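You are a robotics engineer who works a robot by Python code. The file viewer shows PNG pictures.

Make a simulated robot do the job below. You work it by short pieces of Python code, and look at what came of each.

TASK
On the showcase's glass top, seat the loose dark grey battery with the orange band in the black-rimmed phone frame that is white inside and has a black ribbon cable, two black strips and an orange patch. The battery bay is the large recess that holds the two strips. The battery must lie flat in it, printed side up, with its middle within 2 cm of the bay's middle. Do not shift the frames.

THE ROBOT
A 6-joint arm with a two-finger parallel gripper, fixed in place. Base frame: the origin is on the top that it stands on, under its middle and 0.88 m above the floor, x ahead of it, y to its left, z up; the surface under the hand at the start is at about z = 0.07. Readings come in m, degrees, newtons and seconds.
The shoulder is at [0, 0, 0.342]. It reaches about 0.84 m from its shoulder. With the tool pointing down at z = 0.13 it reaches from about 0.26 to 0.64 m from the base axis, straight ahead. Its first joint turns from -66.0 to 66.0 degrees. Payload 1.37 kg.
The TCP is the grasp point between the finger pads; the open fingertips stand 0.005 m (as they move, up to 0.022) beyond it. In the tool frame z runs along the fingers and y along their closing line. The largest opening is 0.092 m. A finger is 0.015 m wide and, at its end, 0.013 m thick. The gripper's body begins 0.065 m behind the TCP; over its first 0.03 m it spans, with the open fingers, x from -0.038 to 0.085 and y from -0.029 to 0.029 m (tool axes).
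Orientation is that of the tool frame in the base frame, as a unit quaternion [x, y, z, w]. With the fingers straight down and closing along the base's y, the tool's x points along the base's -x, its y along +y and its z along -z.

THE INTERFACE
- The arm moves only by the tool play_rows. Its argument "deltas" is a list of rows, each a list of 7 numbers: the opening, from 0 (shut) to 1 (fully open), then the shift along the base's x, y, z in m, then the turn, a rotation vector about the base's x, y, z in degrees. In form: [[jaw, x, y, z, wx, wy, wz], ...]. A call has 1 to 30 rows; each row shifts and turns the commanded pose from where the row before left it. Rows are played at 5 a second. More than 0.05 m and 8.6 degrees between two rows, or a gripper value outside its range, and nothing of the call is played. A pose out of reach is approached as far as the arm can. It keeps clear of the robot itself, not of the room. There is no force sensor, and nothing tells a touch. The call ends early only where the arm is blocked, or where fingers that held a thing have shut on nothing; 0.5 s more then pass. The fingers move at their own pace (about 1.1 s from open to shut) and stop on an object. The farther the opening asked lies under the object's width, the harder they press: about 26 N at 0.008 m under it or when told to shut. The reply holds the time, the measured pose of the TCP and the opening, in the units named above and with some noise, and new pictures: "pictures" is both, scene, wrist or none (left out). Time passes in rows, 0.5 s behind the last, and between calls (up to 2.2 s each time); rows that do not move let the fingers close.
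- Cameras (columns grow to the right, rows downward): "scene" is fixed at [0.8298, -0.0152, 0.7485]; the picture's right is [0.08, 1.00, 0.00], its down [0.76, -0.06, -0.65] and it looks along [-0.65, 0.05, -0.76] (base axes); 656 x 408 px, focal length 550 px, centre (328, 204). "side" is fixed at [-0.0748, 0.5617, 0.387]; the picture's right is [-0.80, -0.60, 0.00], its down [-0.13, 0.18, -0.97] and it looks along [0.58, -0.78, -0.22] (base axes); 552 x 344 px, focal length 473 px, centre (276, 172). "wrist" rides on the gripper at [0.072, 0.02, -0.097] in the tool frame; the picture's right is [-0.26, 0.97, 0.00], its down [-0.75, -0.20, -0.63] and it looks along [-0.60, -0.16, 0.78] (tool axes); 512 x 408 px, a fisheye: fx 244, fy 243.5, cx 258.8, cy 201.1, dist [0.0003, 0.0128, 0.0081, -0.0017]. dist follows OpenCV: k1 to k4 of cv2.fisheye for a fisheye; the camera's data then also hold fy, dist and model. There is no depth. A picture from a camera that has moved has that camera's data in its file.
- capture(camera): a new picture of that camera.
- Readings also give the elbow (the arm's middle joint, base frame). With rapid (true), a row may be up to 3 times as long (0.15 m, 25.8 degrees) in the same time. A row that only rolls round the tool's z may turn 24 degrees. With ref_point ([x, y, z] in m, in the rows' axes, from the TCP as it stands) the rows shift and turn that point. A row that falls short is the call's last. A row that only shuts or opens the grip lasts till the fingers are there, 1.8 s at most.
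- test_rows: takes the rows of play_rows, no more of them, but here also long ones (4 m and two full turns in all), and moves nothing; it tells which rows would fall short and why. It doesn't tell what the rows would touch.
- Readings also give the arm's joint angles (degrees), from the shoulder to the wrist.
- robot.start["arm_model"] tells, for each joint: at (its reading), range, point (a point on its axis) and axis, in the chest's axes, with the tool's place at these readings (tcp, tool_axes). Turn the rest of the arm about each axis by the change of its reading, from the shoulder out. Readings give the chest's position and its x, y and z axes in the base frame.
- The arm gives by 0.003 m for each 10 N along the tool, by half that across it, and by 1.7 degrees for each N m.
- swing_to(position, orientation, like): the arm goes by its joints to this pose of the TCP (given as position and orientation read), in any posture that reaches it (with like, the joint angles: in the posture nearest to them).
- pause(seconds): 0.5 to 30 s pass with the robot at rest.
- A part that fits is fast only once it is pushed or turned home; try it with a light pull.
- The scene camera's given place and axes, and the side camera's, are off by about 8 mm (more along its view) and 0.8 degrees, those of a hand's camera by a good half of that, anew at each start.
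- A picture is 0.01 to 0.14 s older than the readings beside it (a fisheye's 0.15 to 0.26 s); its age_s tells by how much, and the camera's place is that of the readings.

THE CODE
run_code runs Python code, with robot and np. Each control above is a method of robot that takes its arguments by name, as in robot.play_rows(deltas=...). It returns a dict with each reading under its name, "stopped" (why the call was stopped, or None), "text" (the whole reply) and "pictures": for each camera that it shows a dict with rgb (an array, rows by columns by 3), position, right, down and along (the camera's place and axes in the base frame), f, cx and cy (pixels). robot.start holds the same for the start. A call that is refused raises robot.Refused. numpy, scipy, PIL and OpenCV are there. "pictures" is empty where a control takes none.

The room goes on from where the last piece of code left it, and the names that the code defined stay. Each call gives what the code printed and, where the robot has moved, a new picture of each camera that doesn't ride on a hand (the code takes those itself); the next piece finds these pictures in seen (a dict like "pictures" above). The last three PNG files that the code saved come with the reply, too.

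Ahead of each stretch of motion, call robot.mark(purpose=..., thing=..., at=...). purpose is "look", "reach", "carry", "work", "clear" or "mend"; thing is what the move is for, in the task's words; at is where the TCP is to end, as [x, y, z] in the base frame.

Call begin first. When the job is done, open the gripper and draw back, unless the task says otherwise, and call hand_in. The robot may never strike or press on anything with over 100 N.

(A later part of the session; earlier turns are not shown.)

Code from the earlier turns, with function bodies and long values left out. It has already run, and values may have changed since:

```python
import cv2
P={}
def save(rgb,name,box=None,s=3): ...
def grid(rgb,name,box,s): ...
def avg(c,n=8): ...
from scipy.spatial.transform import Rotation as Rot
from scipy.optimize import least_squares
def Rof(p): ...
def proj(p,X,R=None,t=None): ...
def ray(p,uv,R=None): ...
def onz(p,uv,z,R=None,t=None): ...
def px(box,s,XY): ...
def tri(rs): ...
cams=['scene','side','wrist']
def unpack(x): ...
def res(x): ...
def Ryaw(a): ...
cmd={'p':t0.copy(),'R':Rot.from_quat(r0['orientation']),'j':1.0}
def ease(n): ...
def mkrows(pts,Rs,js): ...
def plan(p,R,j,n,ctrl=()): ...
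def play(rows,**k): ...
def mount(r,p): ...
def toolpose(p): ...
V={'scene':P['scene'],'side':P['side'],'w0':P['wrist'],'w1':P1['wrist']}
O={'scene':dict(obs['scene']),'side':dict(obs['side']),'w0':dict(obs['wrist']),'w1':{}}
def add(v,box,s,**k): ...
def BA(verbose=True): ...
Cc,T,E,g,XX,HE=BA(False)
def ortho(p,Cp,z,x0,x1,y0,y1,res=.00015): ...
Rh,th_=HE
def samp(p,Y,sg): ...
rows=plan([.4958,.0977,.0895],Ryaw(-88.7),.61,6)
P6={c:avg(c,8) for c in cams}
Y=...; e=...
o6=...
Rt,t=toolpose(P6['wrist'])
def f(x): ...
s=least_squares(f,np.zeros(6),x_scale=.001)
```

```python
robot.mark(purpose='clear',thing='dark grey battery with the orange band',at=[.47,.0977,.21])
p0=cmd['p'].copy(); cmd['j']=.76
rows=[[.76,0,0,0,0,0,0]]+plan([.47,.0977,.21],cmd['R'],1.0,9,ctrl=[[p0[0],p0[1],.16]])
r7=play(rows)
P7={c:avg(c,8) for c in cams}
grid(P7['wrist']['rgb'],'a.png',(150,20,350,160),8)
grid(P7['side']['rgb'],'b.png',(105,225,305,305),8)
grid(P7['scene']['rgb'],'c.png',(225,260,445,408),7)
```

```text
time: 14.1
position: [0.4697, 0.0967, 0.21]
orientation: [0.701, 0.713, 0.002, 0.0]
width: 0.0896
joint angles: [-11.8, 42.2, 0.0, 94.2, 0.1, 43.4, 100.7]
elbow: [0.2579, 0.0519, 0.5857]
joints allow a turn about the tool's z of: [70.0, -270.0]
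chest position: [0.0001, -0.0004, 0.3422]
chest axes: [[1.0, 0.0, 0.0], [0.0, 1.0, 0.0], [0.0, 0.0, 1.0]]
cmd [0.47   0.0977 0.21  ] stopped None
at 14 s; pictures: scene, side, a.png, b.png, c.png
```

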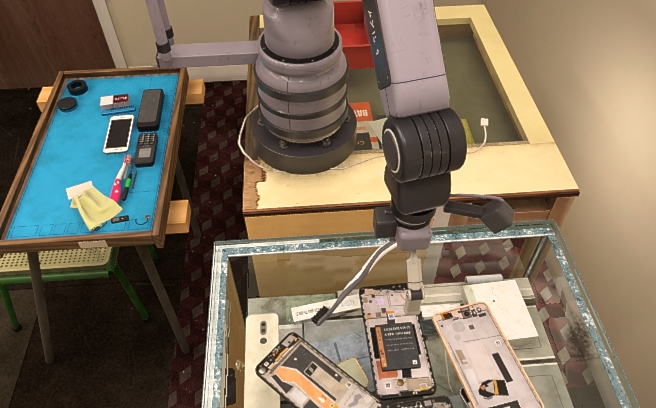

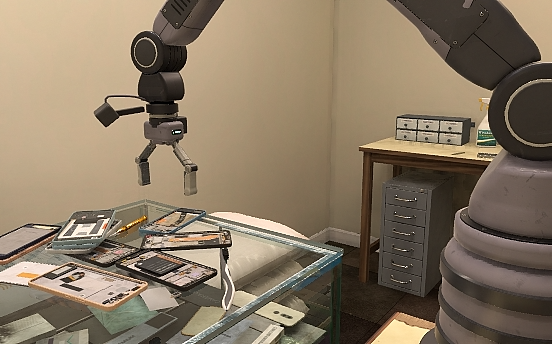

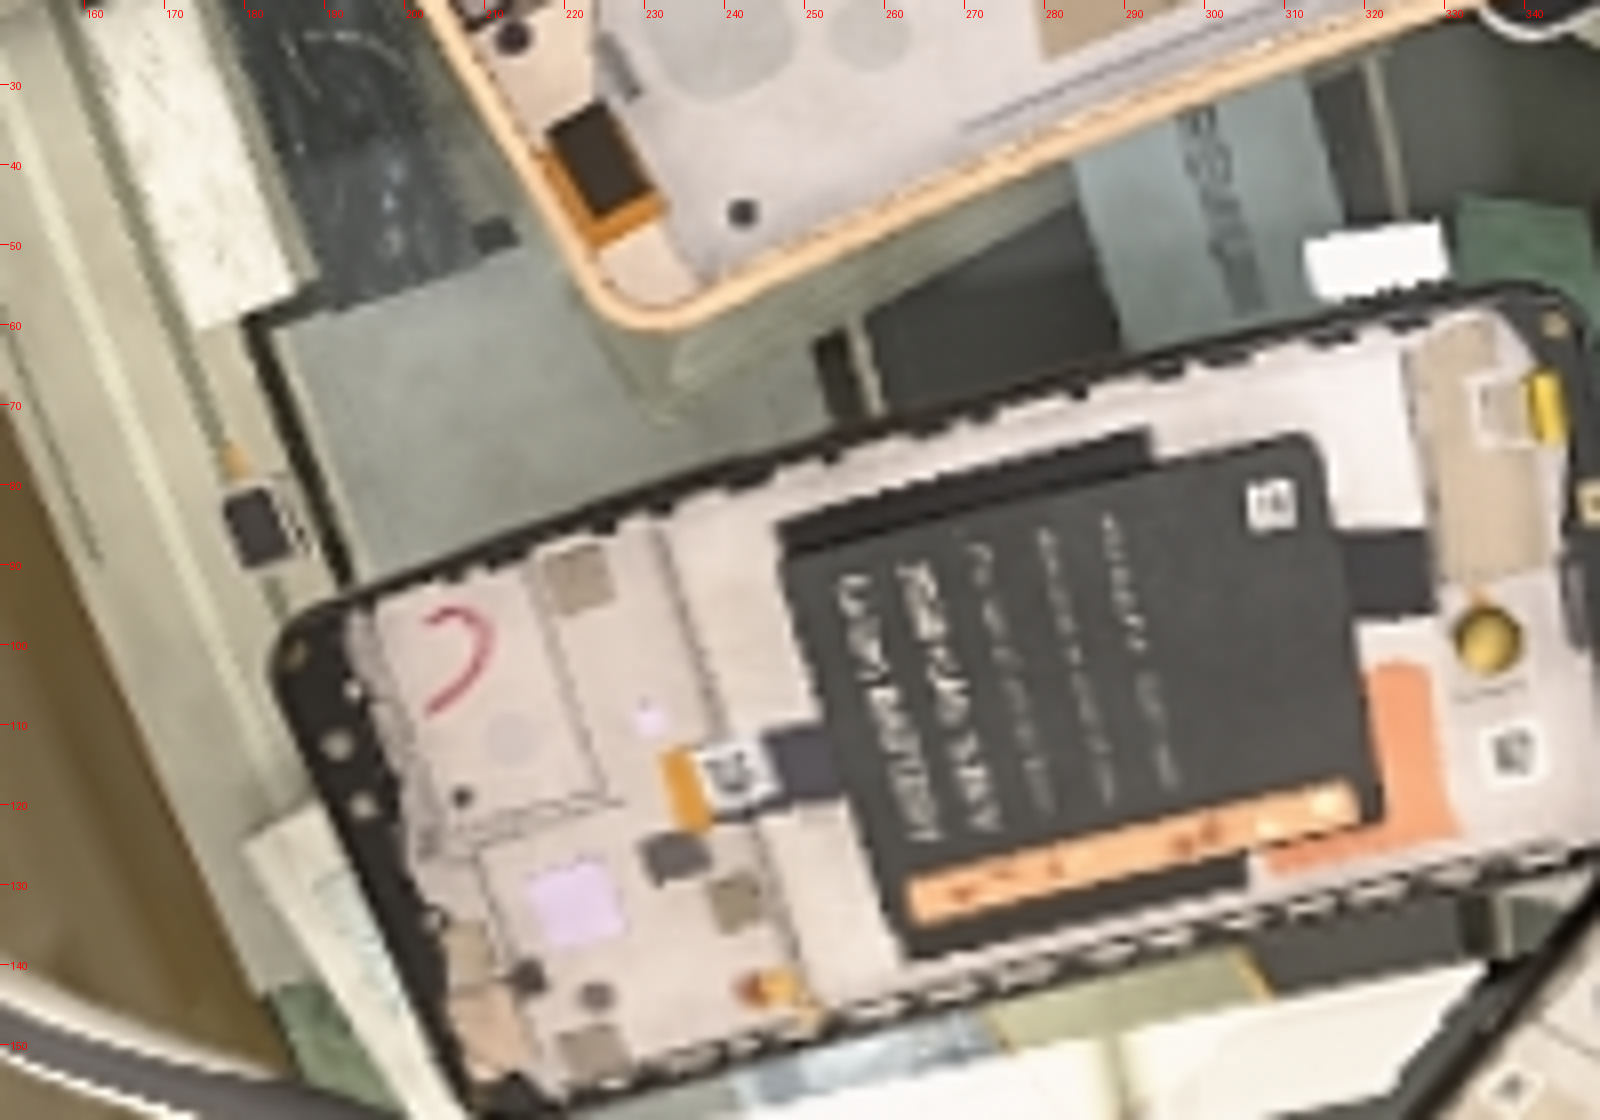

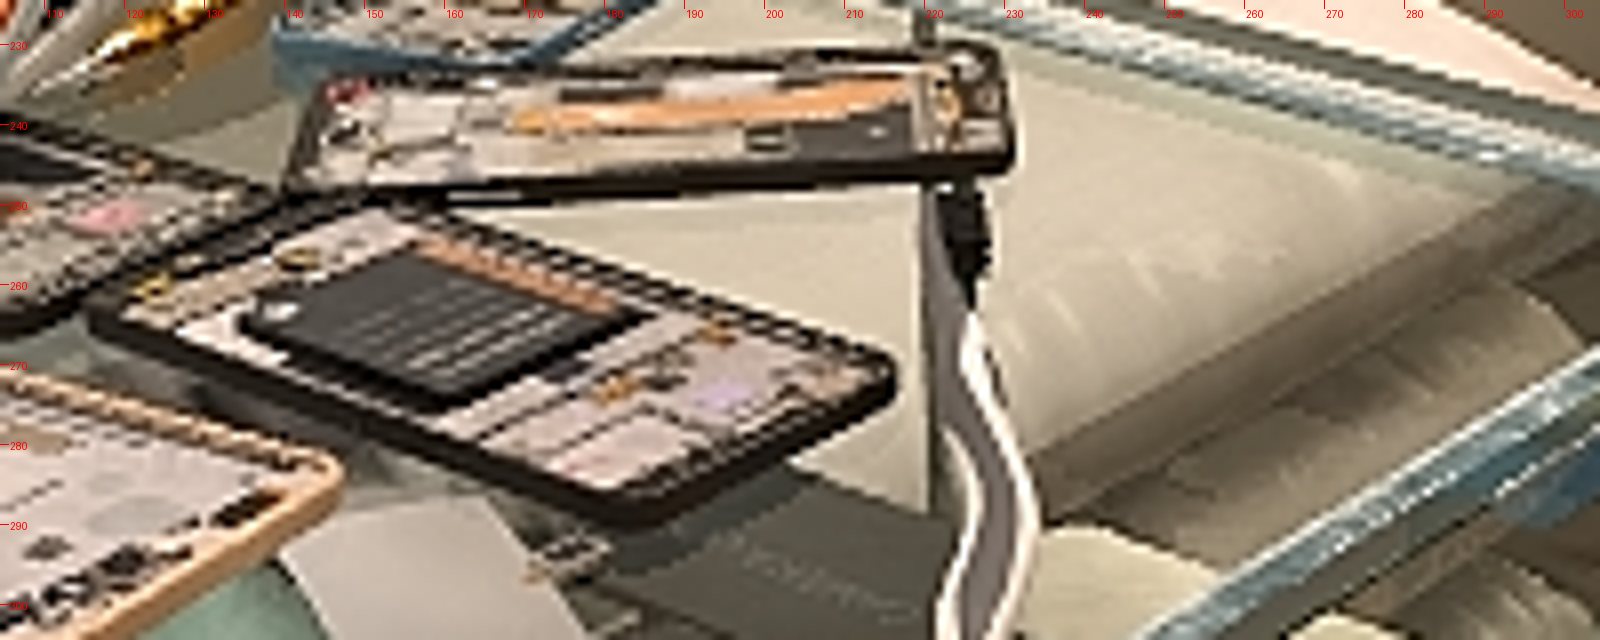

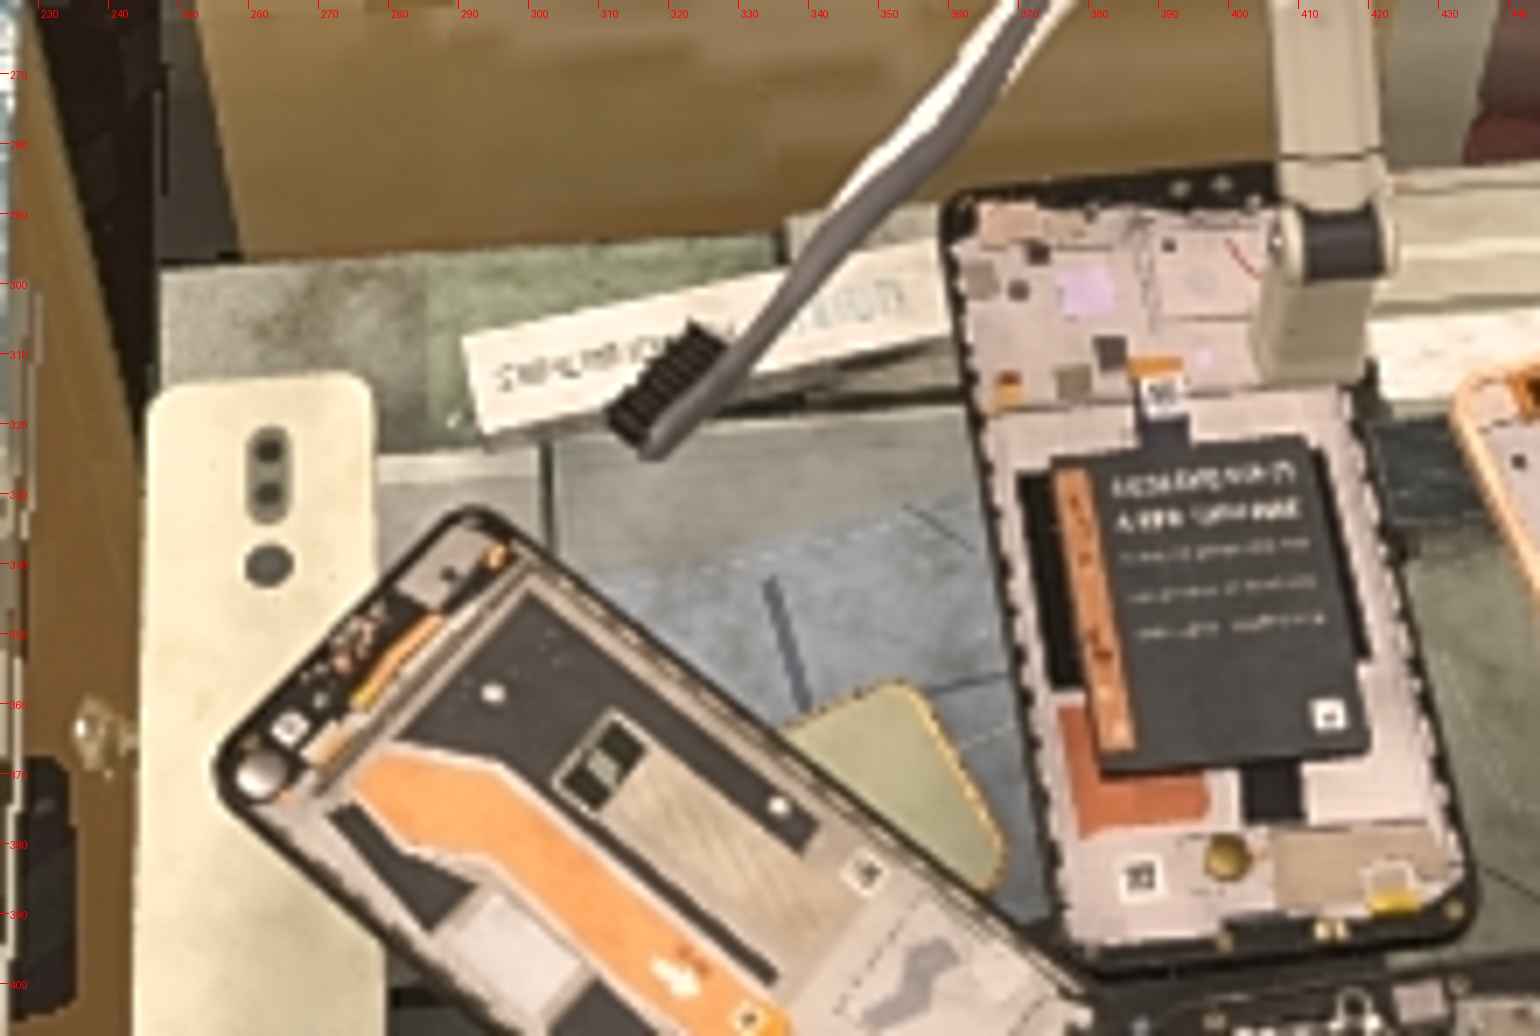

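```python
a=cv2.cvtColor(P['scene']['rgb'],cv2.COLOR_RGB2GRAY); b=cv2.cvtColor(P7['scene']['rgb'],cv2.COLOR_RGB2GRAY)
def shift(uv):
    u,v=np.round(uv).astype(int)
    A=cv2.resize(a[v-5:v+6,u-5:u+6],None,fx=10,fy=10,interpolation=cv2.INTER_CUBIC); B=cv2.resize(b[v-8:v+9,u-8:u+9],None,fx=10,fy=10,interpolation=cv2.INTER_CUBIC)
    return np.array(cv2.minMaxLoc(cv2.matchTemplate(B,A,cv2.TM_CCOEFF_NORMED))[3])/10-3
for n,uv in [(n,O['scene'][n]) for n in ['osm','gold','fq','yel','w1','nq']]+[('peach',np.array([497.,343]))]:
    print(n,((onz(V['scene'],uv+shift(uv),.072,*Cc['scene'])-onz(V['scene'],uv,.072,*Cc['scene']))*1000).round(1))
cs=[]
for s_,d_ in [((1050,455),(633,305)),((1307,434),(447,388)),((1370,744),(238,311)),((1100,763),(424,238))]:
    Y,e=tri([(Cc['scene'][1],ray(V['scene'],px((225,260),7,s_),Cc['scene'][0])),(Cc['side'][1],ray(V['side'],px((105,225),8,d_),Cc['side'][0]))]); cs.append(Y); print(Y.round(4))
print('battery middle',np.mean(cs,0).round(4))
```

```text
osm [0.6 0.1 0. ]
gold [ 0.3 -0.   0. ]
fq [ 0.5 -0.1  0. ]
yel [ 0.5 -0.2  0. ]
w1 [0. 0. 0.]
nq [ 0.1 -0.   0. ]
peach [0. 0. 0.]
[0.4658 0.074  0.0763]
[0.4652 0.1229 0.0767]
[0.5278 0.1232 0.0764]
[0.5278 0.075  0.0758]
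battery middle [0.4966 0.0988 0.0763]
at 14 s; pictures: none, as the robot has not moved
```

Request:
hand_in()

```text
Handed in.
```

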